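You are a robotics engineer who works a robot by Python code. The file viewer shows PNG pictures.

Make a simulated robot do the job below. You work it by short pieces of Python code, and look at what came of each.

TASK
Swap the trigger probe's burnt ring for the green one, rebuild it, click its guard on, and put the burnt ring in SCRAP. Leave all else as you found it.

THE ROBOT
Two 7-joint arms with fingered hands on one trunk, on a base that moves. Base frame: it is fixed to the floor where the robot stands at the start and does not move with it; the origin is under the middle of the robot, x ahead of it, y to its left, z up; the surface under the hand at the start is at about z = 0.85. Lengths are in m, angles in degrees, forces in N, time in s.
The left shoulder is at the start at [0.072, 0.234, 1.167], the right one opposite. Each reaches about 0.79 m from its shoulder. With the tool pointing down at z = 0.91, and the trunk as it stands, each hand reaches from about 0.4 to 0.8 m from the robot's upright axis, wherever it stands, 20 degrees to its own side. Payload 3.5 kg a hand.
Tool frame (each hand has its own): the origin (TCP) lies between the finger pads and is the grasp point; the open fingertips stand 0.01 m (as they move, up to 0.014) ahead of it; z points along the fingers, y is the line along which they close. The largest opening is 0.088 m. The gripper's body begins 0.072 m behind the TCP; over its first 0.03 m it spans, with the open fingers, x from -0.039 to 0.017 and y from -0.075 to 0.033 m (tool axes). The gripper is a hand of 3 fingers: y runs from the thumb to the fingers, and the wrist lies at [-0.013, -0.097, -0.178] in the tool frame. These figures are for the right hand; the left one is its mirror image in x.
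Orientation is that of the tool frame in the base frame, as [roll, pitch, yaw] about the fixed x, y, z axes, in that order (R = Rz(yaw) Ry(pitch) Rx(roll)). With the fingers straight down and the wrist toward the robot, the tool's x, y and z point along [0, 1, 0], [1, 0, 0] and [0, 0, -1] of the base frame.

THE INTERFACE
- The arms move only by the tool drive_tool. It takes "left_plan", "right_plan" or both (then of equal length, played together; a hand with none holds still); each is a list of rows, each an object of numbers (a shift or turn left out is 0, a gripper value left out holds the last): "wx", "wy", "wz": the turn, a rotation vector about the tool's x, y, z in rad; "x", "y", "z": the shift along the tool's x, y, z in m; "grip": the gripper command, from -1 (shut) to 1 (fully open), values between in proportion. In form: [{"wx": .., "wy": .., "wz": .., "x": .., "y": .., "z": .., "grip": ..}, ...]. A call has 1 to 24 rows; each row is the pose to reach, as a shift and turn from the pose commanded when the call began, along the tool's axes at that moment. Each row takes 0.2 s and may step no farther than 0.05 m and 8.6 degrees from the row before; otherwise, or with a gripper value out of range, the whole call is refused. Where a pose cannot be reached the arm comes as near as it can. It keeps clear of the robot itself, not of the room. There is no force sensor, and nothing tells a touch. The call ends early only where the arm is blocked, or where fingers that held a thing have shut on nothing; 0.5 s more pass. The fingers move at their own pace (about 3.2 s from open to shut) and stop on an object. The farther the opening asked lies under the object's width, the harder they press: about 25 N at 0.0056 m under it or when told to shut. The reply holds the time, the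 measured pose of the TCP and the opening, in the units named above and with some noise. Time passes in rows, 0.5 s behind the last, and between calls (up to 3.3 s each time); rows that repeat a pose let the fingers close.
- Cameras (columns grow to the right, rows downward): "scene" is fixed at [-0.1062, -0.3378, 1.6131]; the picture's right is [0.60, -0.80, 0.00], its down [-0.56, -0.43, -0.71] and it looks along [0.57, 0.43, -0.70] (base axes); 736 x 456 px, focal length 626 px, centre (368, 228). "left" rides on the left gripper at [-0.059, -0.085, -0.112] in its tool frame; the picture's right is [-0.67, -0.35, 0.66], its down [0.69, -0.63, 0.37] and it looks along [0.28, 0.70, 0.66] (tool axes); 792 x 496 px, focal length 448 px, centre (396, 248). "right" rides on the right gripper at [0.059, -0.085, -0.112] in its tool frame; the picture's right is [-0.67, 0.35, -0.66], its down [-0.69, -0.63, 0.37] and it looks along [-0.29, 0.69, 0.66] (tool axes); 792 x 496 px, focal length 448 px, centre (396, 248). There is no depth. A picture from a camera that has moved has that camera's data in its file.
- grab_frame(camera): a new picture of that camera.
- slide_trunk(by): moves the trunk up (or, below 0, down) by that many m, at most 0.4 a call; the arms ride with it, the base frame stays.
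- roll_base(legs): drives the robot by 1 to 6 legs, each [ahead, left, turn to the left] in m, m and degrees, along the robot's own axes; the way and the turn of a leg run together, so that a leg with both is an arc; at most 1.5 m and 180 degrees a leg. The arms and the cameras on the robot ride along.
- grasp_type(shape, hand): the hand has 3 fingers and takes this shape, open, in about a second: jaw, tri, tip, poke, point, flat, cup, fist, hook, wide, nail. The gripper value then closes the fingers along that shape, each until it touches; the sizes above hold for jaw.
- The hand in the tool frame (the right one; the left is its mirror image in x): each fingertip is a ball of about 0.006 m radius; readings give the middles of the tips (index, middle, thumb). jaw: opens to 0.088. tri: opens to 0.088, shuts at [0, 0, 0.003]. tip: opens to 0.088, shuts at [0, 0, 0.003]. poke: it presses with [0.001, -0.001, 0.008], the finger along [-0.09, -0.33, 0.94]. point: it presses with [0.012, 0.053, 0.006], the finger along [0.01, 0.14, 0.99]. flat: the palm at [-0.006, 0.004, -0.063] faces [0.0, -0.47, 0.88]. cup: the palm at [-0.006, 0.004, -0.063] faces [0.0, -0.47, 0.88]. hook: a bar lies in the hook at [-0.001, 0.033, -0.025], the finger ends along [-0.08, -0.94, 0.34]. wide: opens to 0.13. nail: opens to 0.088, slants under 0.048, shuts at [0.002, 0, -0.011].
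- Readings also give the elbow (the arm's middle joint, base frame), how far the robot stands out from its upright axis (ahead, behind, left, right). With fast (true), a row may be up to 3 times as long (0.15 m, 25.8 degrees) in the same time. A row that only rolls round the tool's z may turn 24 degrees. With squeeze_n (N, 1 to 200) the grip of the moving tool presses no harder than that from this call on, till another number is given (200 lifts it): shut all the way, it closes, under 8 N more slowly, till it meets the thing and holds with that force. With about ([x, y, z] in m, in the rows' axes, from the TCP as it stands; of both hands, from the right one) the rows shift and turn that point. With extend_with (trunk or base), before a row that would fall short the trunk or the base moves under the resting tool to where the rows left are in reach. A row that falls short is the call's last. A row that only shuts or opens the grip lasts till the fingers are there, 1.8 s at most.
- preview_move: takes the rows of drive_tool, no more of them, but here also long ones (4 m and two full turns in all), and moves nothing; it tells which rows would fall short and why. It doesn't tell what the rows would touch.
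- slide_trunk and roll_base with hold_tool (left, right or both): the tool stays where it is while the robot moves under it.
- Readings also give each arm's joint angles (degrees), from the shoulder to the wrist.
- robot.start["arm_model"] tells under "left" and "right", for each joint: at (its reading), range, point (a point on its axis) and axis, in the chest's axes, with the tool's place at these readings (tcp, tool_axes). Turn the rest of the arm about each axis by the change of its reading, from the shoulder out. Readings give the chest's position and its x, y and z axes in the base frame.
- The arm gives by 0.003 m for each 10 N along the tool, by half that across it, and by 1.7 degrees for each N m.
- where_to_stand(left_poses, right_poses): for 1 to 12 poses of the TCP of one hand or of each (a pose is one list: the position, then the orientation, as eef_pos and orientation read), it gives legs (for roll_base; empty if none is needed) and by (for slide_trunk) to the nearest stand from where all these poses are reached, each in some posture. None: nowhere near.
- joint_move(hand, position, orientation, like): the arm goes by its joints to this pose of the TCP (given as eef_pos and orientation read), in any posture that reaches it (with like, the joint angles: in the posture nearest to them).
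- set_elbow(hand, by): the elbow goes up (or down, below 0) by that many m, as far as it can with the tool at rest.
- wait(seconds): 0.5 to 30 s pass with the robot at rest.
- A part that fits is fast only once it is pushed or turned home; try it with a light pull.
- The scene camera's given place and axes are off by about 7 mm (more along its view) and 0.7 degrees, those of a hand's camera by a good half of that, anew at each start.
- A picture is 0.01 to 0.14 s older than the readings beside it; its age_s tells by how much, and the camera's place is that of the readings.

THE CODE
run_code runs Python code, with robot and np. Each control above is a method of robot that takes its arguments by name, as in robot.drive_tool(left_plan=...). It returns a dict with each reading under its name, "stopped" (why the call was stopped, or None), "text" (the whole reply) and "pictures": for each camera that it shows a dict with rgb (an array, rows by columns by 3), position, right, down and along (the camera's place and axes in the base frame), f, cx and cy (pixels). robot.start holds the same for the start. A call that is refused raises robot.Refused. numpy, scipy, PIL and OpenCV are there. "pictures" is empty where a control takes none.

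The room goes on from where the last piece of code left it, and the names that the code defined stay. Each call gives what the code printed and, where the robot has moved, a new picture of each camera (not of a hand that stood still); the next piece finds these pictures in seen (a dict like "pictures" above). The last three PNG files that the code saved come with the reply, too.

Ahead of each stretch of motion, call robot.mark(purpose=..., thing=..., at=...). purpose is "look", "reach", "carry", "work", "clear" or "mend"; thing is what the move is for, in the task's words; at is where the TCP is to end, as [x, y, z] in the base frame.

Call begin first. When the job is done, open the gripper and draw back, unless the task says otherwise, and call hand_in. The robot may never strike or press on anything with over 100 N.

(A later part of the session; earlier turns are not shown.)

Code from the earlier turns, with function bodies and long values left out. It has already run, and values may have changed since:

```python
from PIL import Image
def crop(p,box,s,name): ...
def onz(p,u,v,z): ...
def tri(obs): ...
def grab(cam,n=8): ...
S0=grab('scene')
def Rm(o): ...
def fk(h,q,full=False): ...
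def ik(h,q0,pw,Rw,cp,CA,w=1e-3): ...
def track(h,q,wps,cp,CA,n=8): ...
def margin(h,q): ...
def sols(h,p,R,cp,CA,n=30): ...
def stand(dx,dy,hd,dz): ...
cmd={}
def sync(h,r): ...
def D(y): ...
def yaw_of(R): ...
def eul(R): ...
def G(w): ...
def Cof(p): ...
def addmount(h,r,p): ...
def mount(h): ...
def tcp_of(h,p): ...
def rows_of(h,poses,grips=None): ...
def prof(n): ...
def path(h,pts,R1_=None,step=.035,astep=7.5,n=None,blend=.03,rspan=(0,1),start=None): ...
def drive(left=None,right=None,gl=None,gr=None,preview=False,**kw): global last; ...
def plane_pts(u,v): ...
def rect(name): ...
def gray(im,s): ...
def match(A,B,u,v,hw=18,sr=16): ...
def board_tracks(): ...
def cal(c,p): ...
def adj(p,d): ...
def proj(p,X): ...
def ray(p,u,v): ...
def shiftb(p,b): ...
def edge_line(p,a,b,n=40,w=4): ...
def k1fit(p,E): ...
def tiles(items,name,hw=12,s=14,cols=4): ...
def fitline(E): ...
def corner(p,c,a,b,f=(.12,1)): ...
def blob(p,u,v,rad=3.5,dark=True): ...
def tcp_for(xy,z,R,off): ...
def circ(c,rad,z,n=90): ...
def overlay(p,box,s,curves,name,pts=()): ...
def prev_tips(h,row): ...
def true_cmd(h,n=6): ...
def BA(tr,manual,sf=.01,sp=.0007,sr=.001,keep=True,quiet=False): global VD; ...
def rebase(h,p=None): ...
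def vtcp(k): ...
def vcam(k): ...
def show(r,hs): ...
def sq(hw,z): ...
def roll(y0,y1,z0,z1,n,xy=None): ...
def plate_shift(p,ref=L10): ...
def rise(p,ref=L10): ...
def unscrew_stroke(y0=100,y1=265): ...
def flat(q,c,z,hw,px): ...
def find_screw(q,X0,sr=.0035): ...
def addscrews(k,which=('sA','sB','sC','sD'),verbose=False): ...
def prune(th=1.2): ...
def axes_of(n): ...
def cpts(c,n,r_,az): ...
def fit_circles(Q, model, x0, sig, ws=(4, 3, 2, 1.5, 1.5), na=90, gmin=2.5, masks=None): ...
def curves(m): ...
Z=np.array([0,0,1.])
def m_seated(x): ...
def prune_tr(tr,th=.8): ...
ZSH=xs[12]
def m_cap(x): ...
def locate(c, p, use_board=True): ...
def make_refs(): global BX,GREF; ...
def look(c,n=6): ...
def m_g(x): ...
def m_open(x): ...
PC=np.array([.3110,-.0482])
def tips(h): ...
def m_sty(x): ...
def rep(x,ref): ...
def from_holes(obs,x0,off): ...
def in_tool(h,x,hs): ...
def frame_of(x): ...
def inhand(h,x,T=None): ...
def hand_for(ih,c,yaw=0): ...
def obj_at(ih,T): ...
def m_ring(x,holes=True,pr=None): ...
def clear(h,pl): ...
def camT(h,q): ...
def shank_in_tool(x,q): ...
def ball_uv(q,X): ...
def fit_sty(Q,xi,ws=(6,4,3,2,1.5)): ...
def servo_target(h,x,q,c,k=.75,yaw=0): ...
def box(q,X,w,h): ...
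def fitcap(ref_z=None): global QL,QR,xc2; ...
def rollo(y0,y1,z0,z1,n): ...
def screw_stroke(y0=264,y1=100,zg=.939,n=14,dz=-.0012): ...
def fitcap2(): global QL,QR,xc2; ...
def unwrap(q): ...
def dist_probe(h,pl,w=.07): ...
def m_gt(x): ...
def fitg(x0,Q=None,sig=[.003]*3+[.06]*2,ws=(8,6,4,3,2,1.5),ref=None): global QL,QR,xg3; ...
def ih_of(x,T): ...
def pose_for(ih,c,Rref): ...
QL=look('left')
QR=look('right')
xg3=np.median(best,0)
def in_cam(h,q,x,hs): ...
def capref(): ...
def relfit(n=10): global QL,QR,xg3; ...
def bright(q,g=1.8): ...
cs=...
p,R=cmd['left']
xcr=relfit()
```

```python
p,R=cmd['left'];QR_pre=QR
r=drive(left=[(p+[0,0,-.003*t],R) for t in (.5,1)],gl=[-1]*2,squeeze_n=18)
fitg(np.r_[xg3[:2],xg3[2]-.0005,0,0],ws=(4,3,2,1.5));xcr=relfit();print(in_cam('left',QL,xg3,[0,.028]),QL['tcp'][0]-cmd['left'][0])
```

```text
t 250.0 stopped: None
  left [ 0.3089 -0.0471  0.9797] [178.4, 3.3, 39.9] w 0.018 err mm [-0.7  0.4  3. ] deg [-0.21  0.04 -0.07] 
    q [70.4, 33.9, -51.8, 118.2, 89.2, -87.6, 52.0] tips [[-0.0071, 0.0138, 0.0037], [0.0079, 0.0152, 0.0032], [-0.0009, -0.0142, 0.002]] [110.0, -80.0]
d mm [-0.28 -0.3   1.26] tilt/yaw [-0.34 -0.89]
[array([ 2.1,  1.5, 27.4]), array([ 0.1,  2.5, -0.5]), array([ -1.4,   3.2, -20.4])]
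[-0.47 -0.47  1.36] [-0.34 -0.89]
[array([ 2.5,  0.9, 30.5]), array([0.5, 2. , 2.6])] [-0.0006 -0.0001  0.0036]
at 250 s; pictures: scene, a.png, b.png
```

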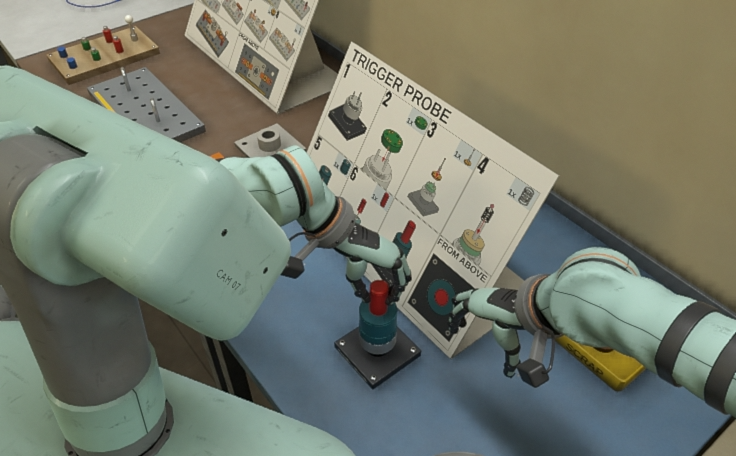

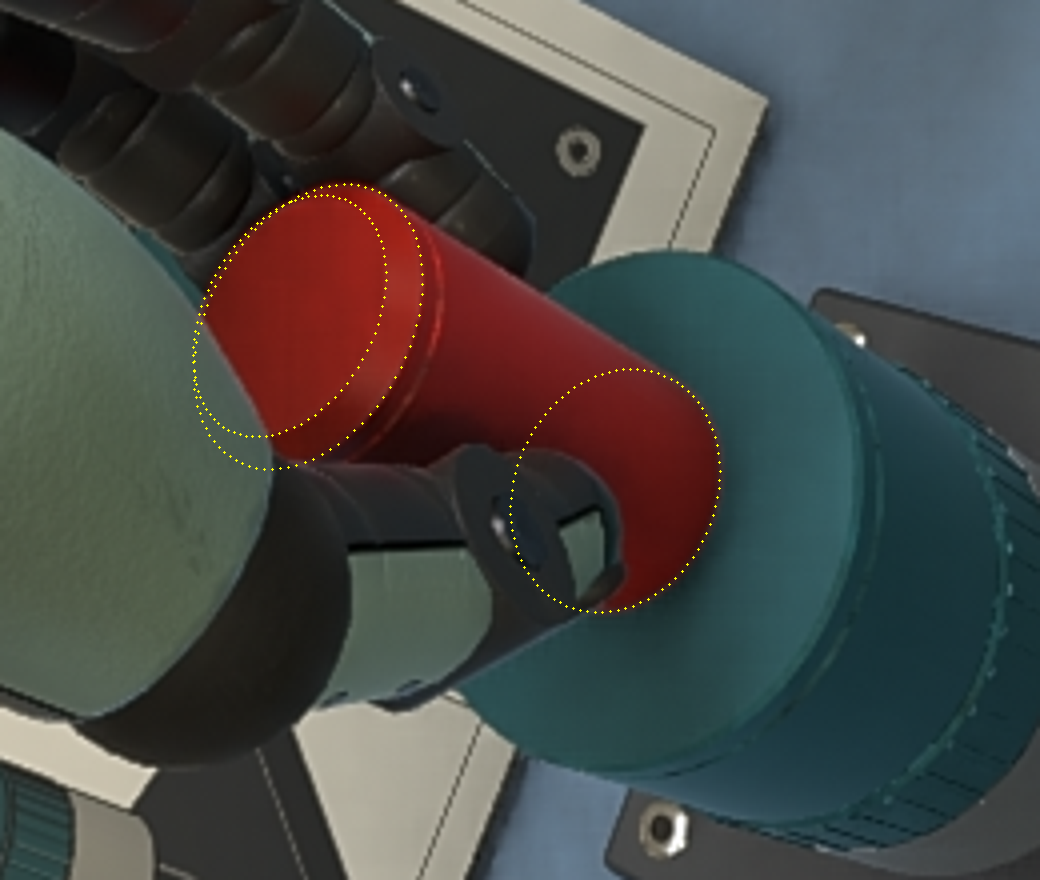

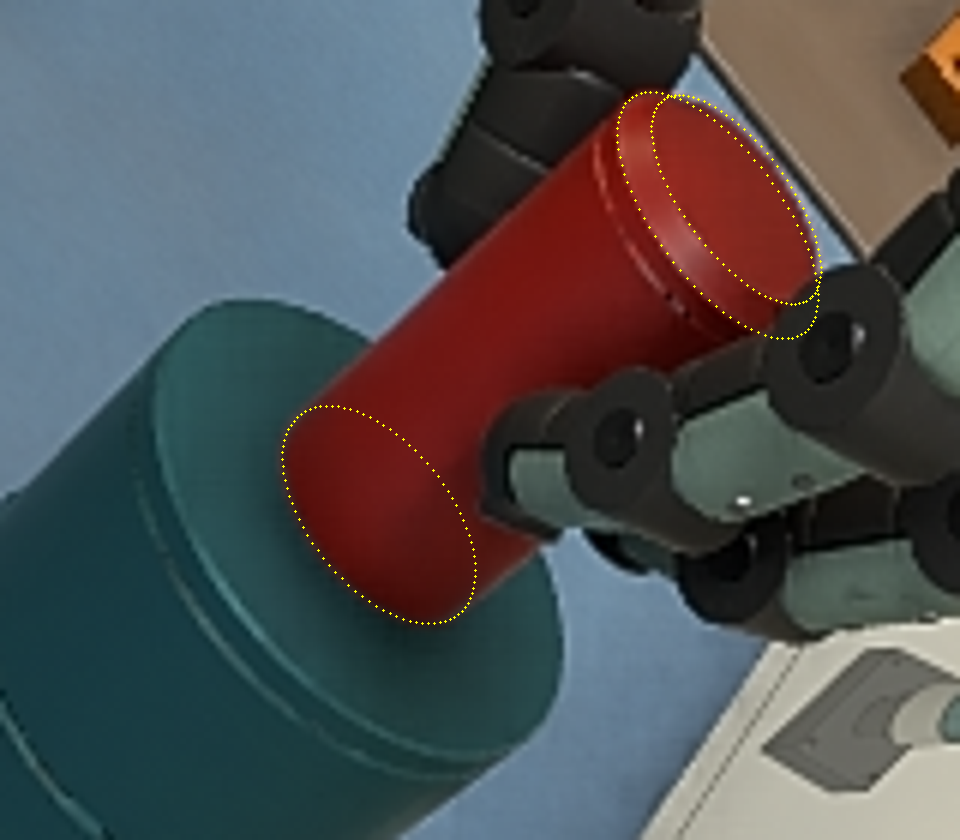

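```python
p,R=cmd['left']
r=drive(left=[(p+[.0002*t,.0005*t,-.003*t],R) for t in (.5,1)])
fitg(np.r_[xg3[:2],xg3[2]-.0005,0,0],ws=(4,3,2,1.5));xcr=relfit();print(in_cam('left',QL,xg3,[0,.028]),QL['tcp'][0]-cmd['left'][0])
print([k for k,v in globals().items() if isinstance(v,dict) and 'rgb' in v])
```

```text
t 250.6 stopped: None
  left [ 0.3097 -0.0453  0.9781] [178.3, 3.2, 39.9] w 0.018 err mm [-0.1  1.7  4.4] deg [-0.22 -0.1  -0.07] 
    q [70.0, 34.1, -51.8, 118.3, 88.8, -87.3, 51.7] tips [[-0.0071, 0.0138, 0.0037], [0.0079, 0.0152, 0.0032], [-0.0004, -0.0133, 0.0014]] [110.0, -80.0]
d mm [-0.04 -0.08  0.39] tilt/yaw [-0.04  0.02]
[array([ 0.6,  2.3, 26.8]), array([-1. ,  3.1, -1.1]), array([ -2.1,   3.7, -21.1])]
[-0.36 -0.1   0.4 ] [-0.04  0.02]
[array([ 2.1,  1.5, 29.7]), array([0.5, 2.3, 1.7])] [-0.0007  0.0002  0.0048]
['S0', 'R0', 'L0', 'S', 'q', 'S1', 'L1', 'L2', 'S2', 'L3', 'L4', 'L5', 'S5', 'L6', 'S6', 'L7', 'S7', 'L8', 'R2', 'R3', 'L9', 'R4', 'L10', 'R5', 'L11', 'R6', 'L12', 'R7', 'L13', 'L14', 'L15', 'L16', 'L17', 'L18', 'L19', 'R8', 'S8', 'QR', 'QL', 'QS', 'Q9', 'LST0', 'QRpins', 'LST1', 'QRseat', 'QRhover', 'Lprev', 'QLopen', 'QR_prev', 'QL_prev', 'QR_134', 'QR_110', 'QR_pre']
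at 251 s; pictures: scene, a.png, b.png
```

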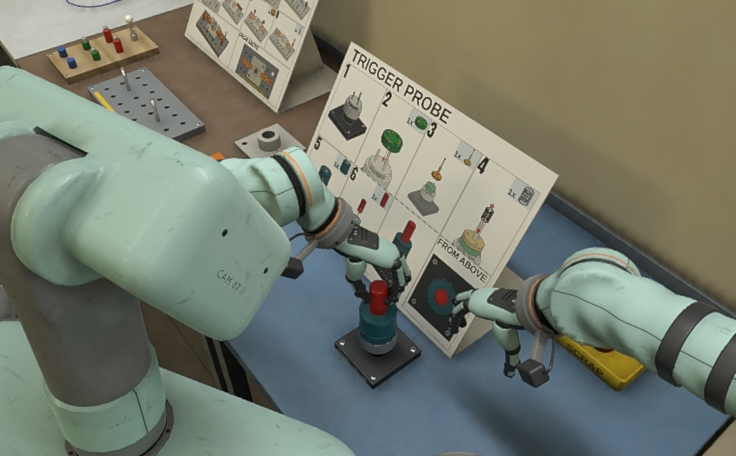

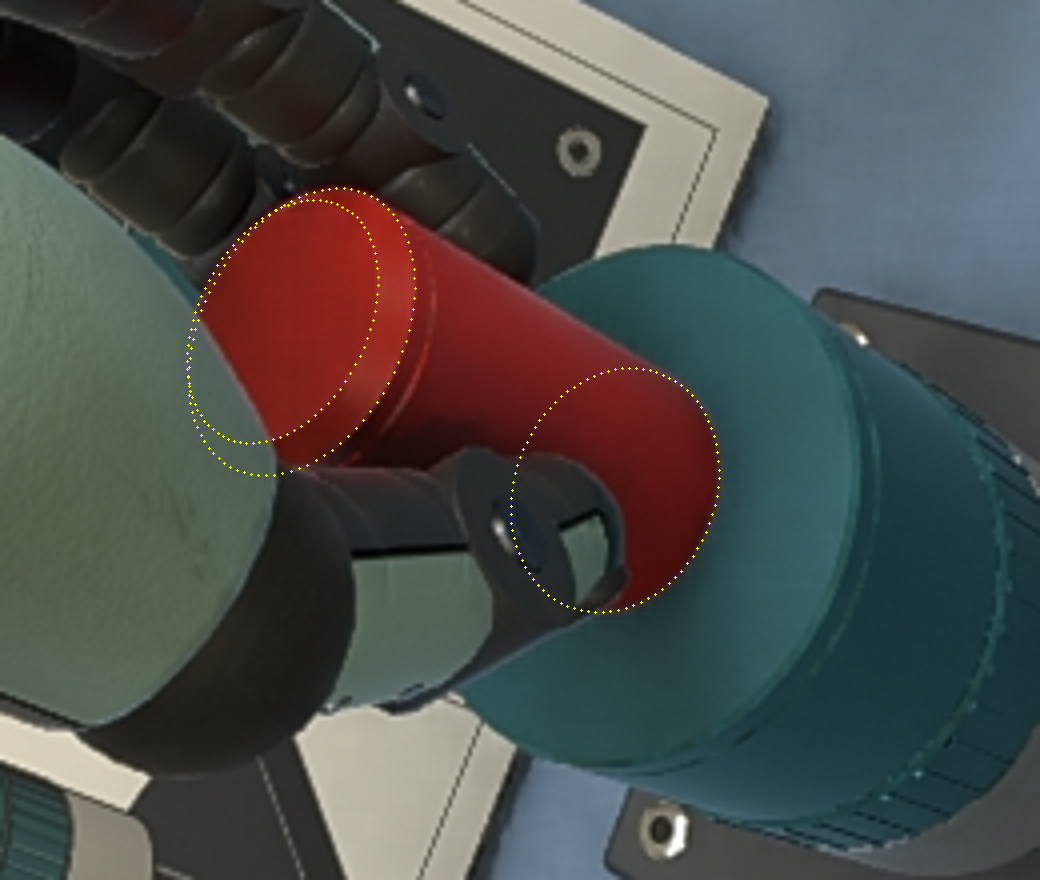

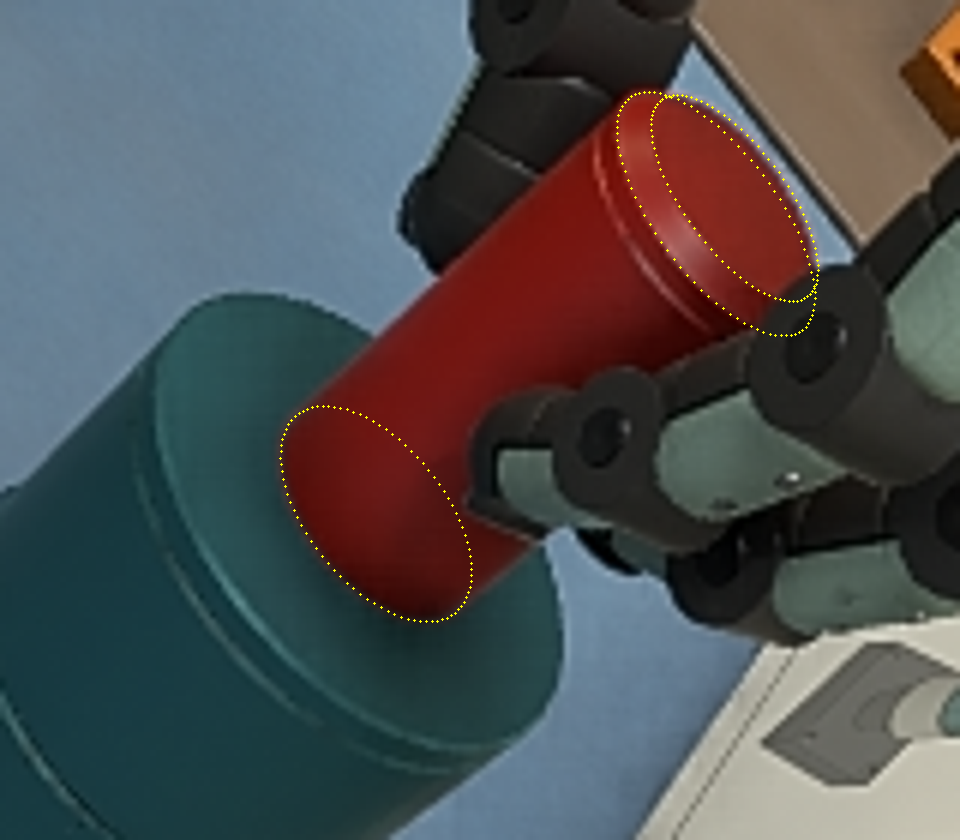

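```python
p,R=cmd['left'];print(p)
p1=np.r_[p[:2],.9825]
robot.mark(purpose='work',thing='guard (light pull to check)',at=list(map(float,p1)))
r=drive(left=[(p+(p1-p)*t,R) for t in (.45,.8,1)],gl=[-1]*3,squeeze_n=12)
fitg(np.r_[xg3[:2],xg3[2],0,0],ws=(6,4,3,2,1.5));xcr=relfit();print(in_cam('left',QL,xg3,[0,.028]),QL['tcp'][0]-cmd['left'][0])
```

```text
[ 0.3098 -0.047   0.9737]
t 251.7 stopped: None
  left [ 0.3091 -0.0481  0.981 ] [178.6, 3.3, 40.1] w 0.0167 err mm [-0.7 -1.1 -1.5] deg [-0.06  0.17  0.11] 
    q [70.8, 34.1, -51.9, 118.3, 89.5, -87.7, 52.3] tips [[-0.0067, 0.0141, 0.0039], [0.0079, 0.0152, 0.0032], [0.0001, -0.0139, 0.002]] [100.0, -80.0]
d mm [ 0.04 -0.07  0.36] tilt/yaw [-0.1   0.04]
[array([ 3.1,  0.7, 29.5]), array([1.4, 1.3, 1.6]), array([  0.3,   1.8, -18.4])]
[-0.22 -0.21  0.39] [-0.1   0.04]
[array([ 2.4,  0.9, 32. ]), array([0.8, 1.6, 4. ])] [-0.0003 -0.0003 -0.0016]
at 252 s; pictures: scene, a.png, b.png
```

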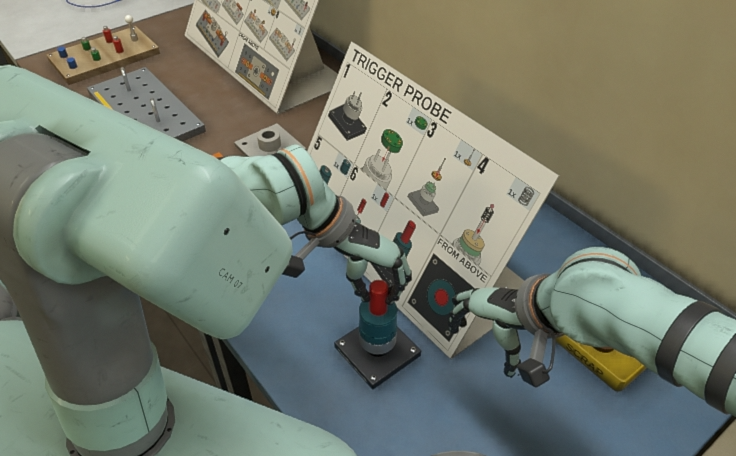

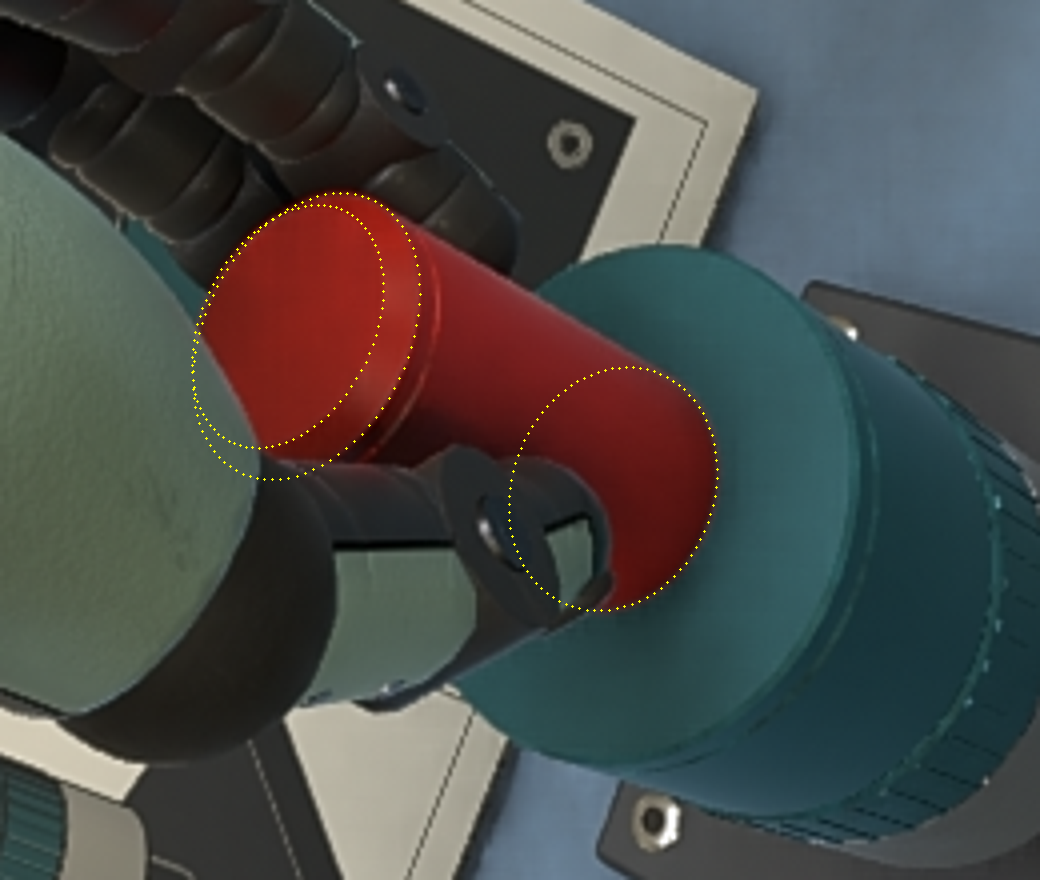

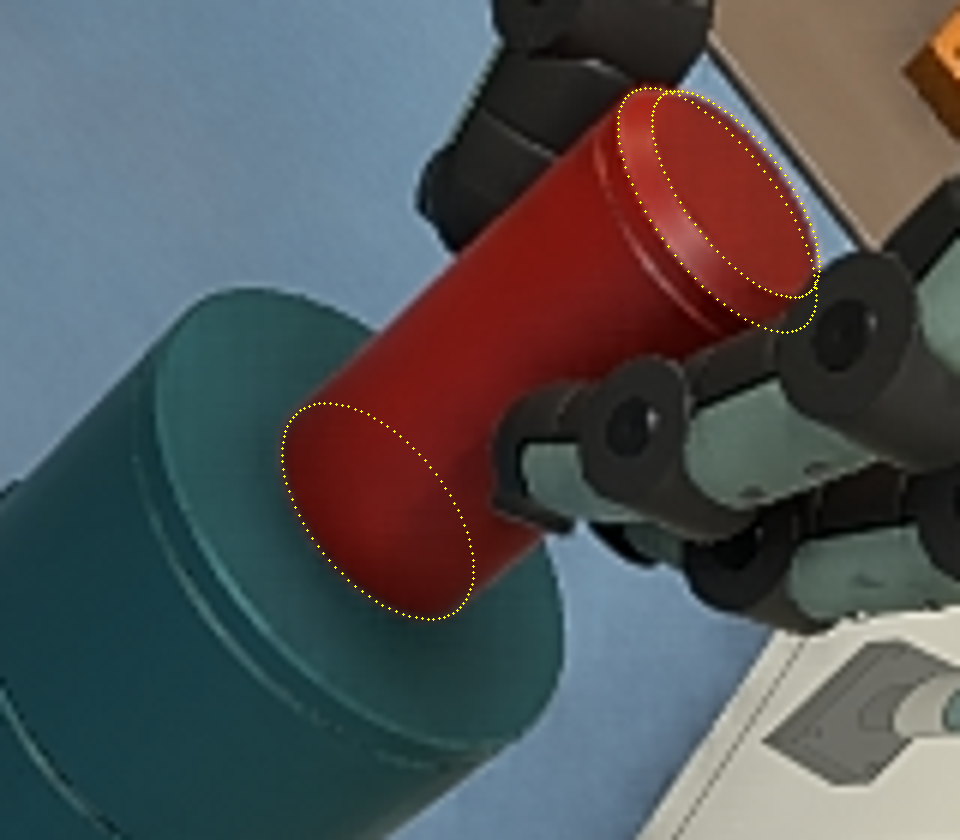

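```python
p,R=cmd['left']
pE=np.array([.315,.10,1.03])
pl=[(p,R)]+path('left',[np.r_[p[:2],1.04],pE],D(20),step=.035,blend=.025,rspan=(.3,1))
gl=[G(.046)]+list(np.linspace(G(.052),1,len(pl)-1))
_=drive(left=pl,gl=gl,preview=True);print(clear('left',pl));print(np.round([a for a,_ in pl],3))
if 'every row' in _['text']:
    robot.mark(purpose='clear',thing='guard',at=list(map(float,pE)))
    r=drive(left=pl,gl=gl,squeeze_n=200)
    xcr=relfit();xcr=relfit()
    QS=look('scene')
    crop(QL,box(QL,np.r_[PC,.94],130,100),4,'a.png');crop(QR,box(QR,np.r_[PC,.94],120,100),4,'b.png')
    Image.fromarray(np.vstack([np.array(S0['rgb']),np.array(QS['rgb'])]).astype(np.uint8)).resize((1104,1368)).save('c.png')
```

```text
every row is in reach
left fingertips at the last pose, as now bent (base frame): [[0.313, 0.086, 1.026], [0.327, 0.09, 1.026], [0.31, 0.114, 1.027]]
[0.091 0.099 0.116 0.126 0.133 0.14  0.147 0.15 ]
[[ 0.31  -0.047  0.982]
 [ 0.31  -0.047  0.997]
 [ 0.31  -0.044  1.03 ]
 [ 0.311 -0.014  1.038]
 [ 0.312  0.019  1.035]
 [ 0.313  0.052  1.033]
 [ 0.314  0.085  1.031]
 [ 0.315  0.1    1.03 ]]
t 255.1 stopped: None
  left [0.3145 0.0993 1.0299] [180.0, 0.3, 20.3] w 0.0838 err mm [-0.5 -0.7 -0.1] deg [-0.1   0.28  0.3 ] 
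    q [65.4, 52.2, -35.2, 112.2, 123.7, -95.1, 11.3] tips [[-0.0075, 0.049, 0.0019], [0.0078, 0.0508, 0.0039], [0.0002, -0.0501, 0.0005]] [50.0, -170.0]
[-0.45 -0.09  0.37] [-0.22  0.06]
[-0.42 -0.07  0.38] [-0.22  0.04]
at 255 s; pictures: scene, left, a.png, b.png, c.png
```

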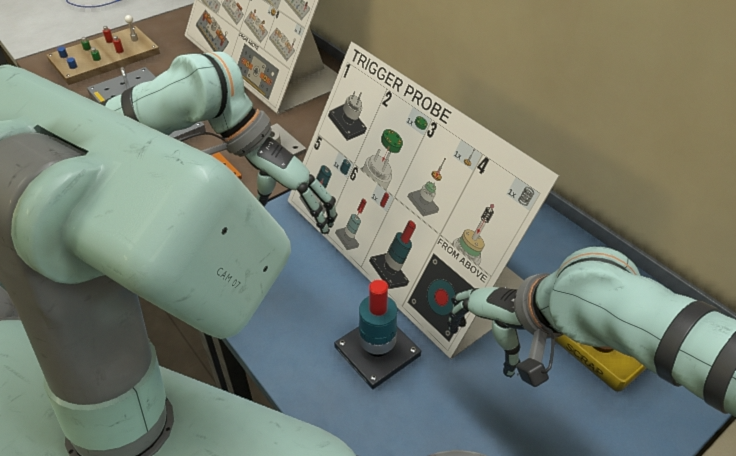

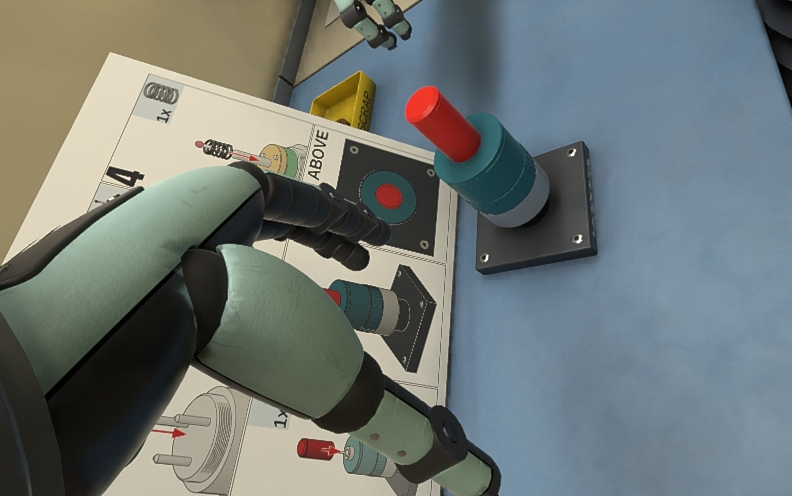

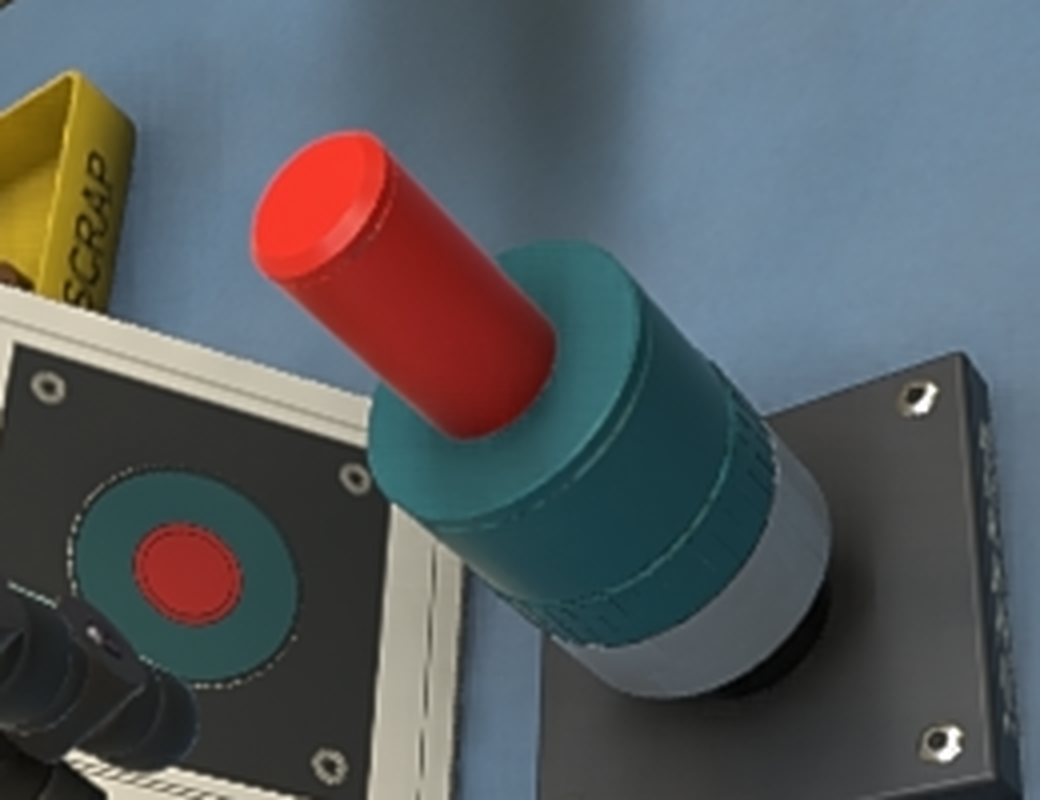

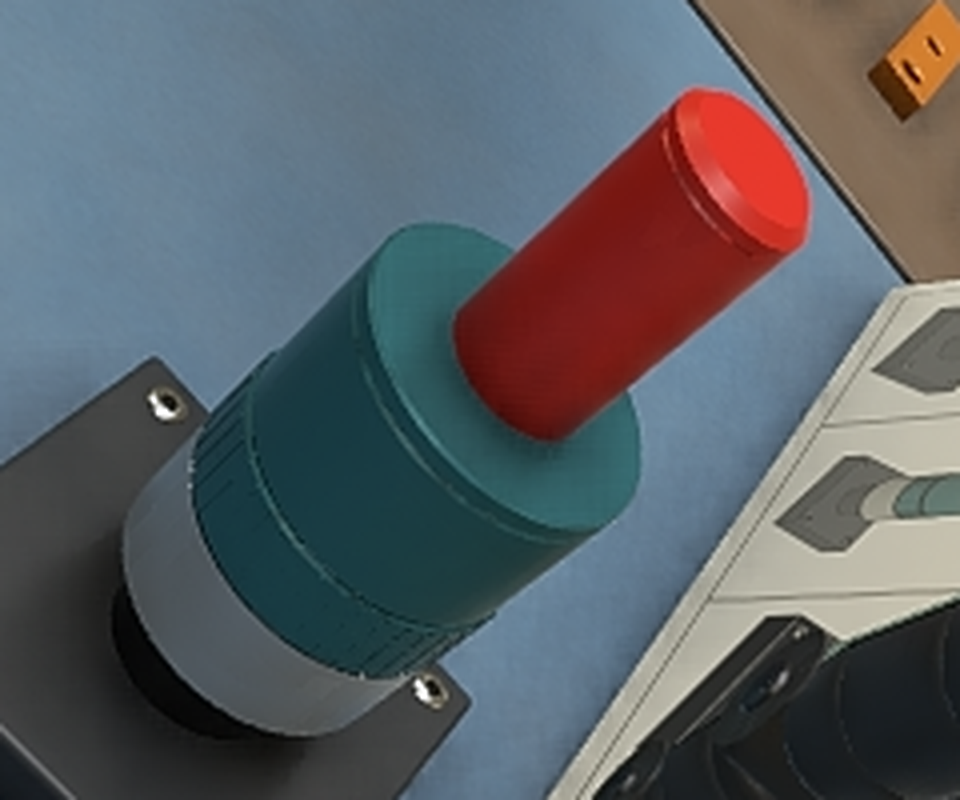

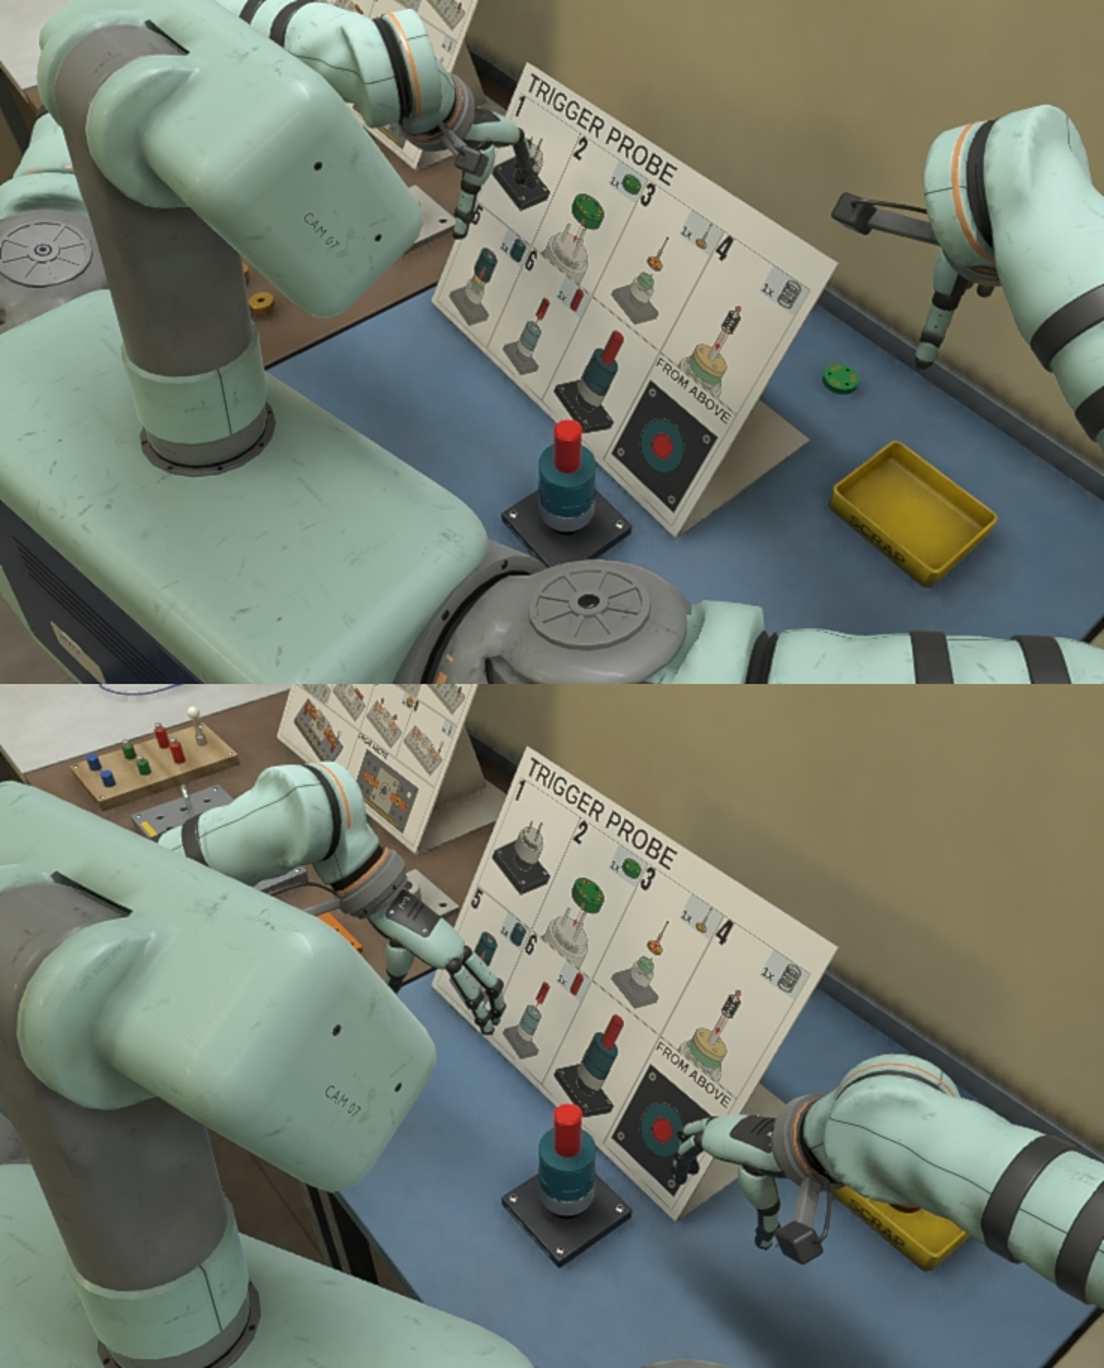

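```python
QS=look('scene',12)
for nm,q in (('start',dict(QS,rgb=np.array(S0['rgb']))),('end',QS)):
    x=fit_circles([q],lambda z:m_gt(np.r_[PC+z[1]*np.array([.6,-.8]),z[0],0,0]),[.9488,0],[.003,.003],ws=(2,1.5,1.5))[0]
    c=fit_circles([q],lambda z:[a for i,a in enumerate(m_cap(np.r_[PC+z[1]*np.array([.6,-.8]),z[0],0,0])) if i in (2,4,5)],[ZSH,0],[.003,.003],ws=(2,1.5,1.5))[0]
    print(nm,'guard',np.round(x*1e3,2),'cap',np.round(c*1e3,2))
a=np.array(S0['rgb'])[270:370,340:420];b=np.array(QS['rgb'])[270:370,340:420]
Image.fromarray(np.hstack([a,b]).astype(np.uint8)).resize((1440,900),Image.BICUBIC).save('a.png')
```

```text
start guard [949.18   0.32] cap [901.06  -0.01]
end guard [949.11   0.35] cap [901.     0.04]
at 255 s; pictures: a.png
```

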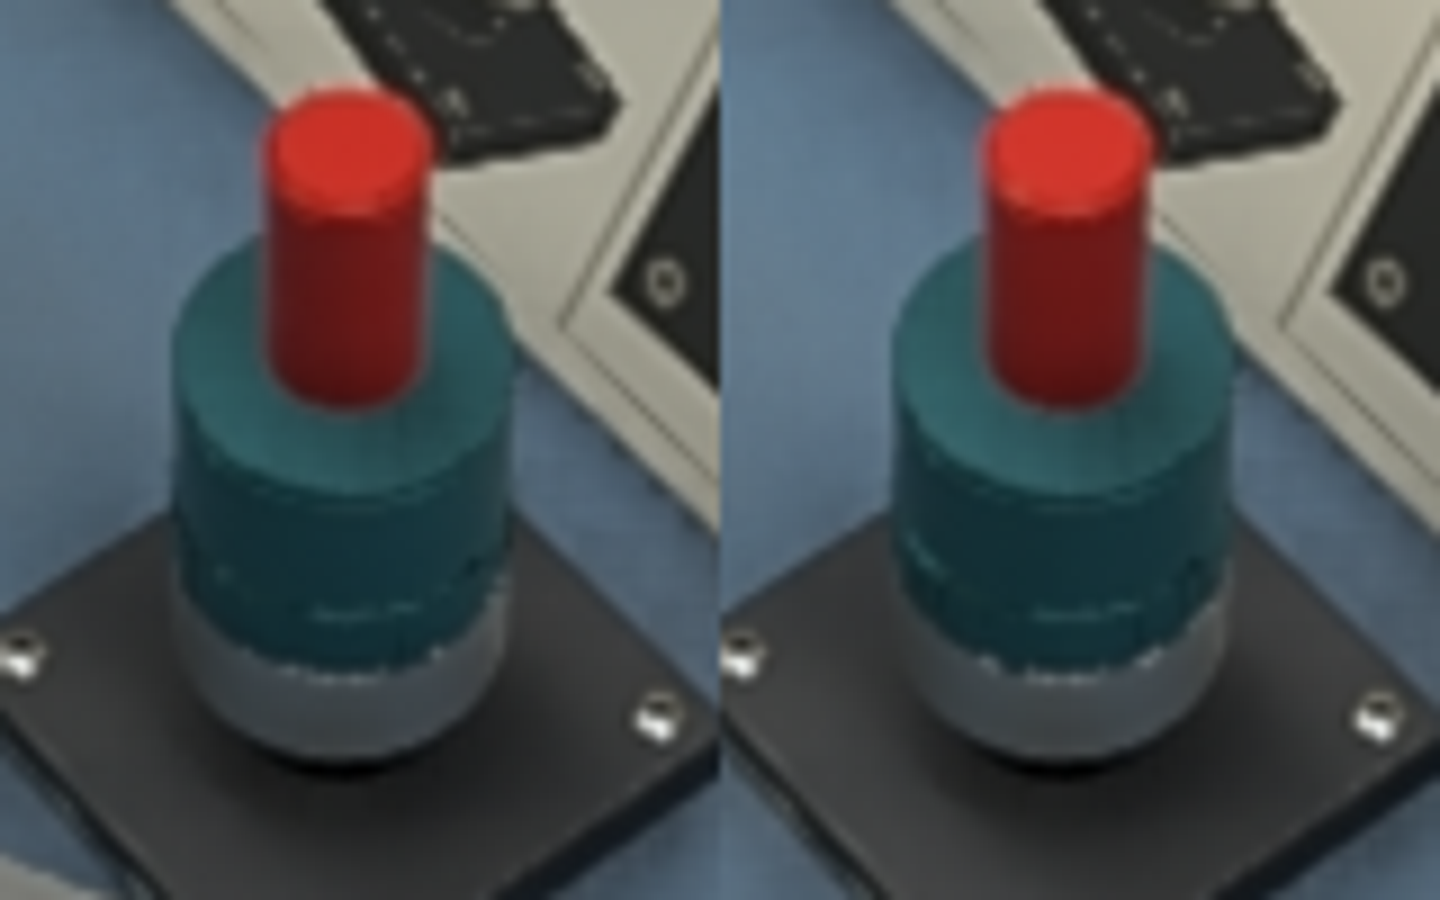

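Request:
hand_in()

```text
Handed in.
```

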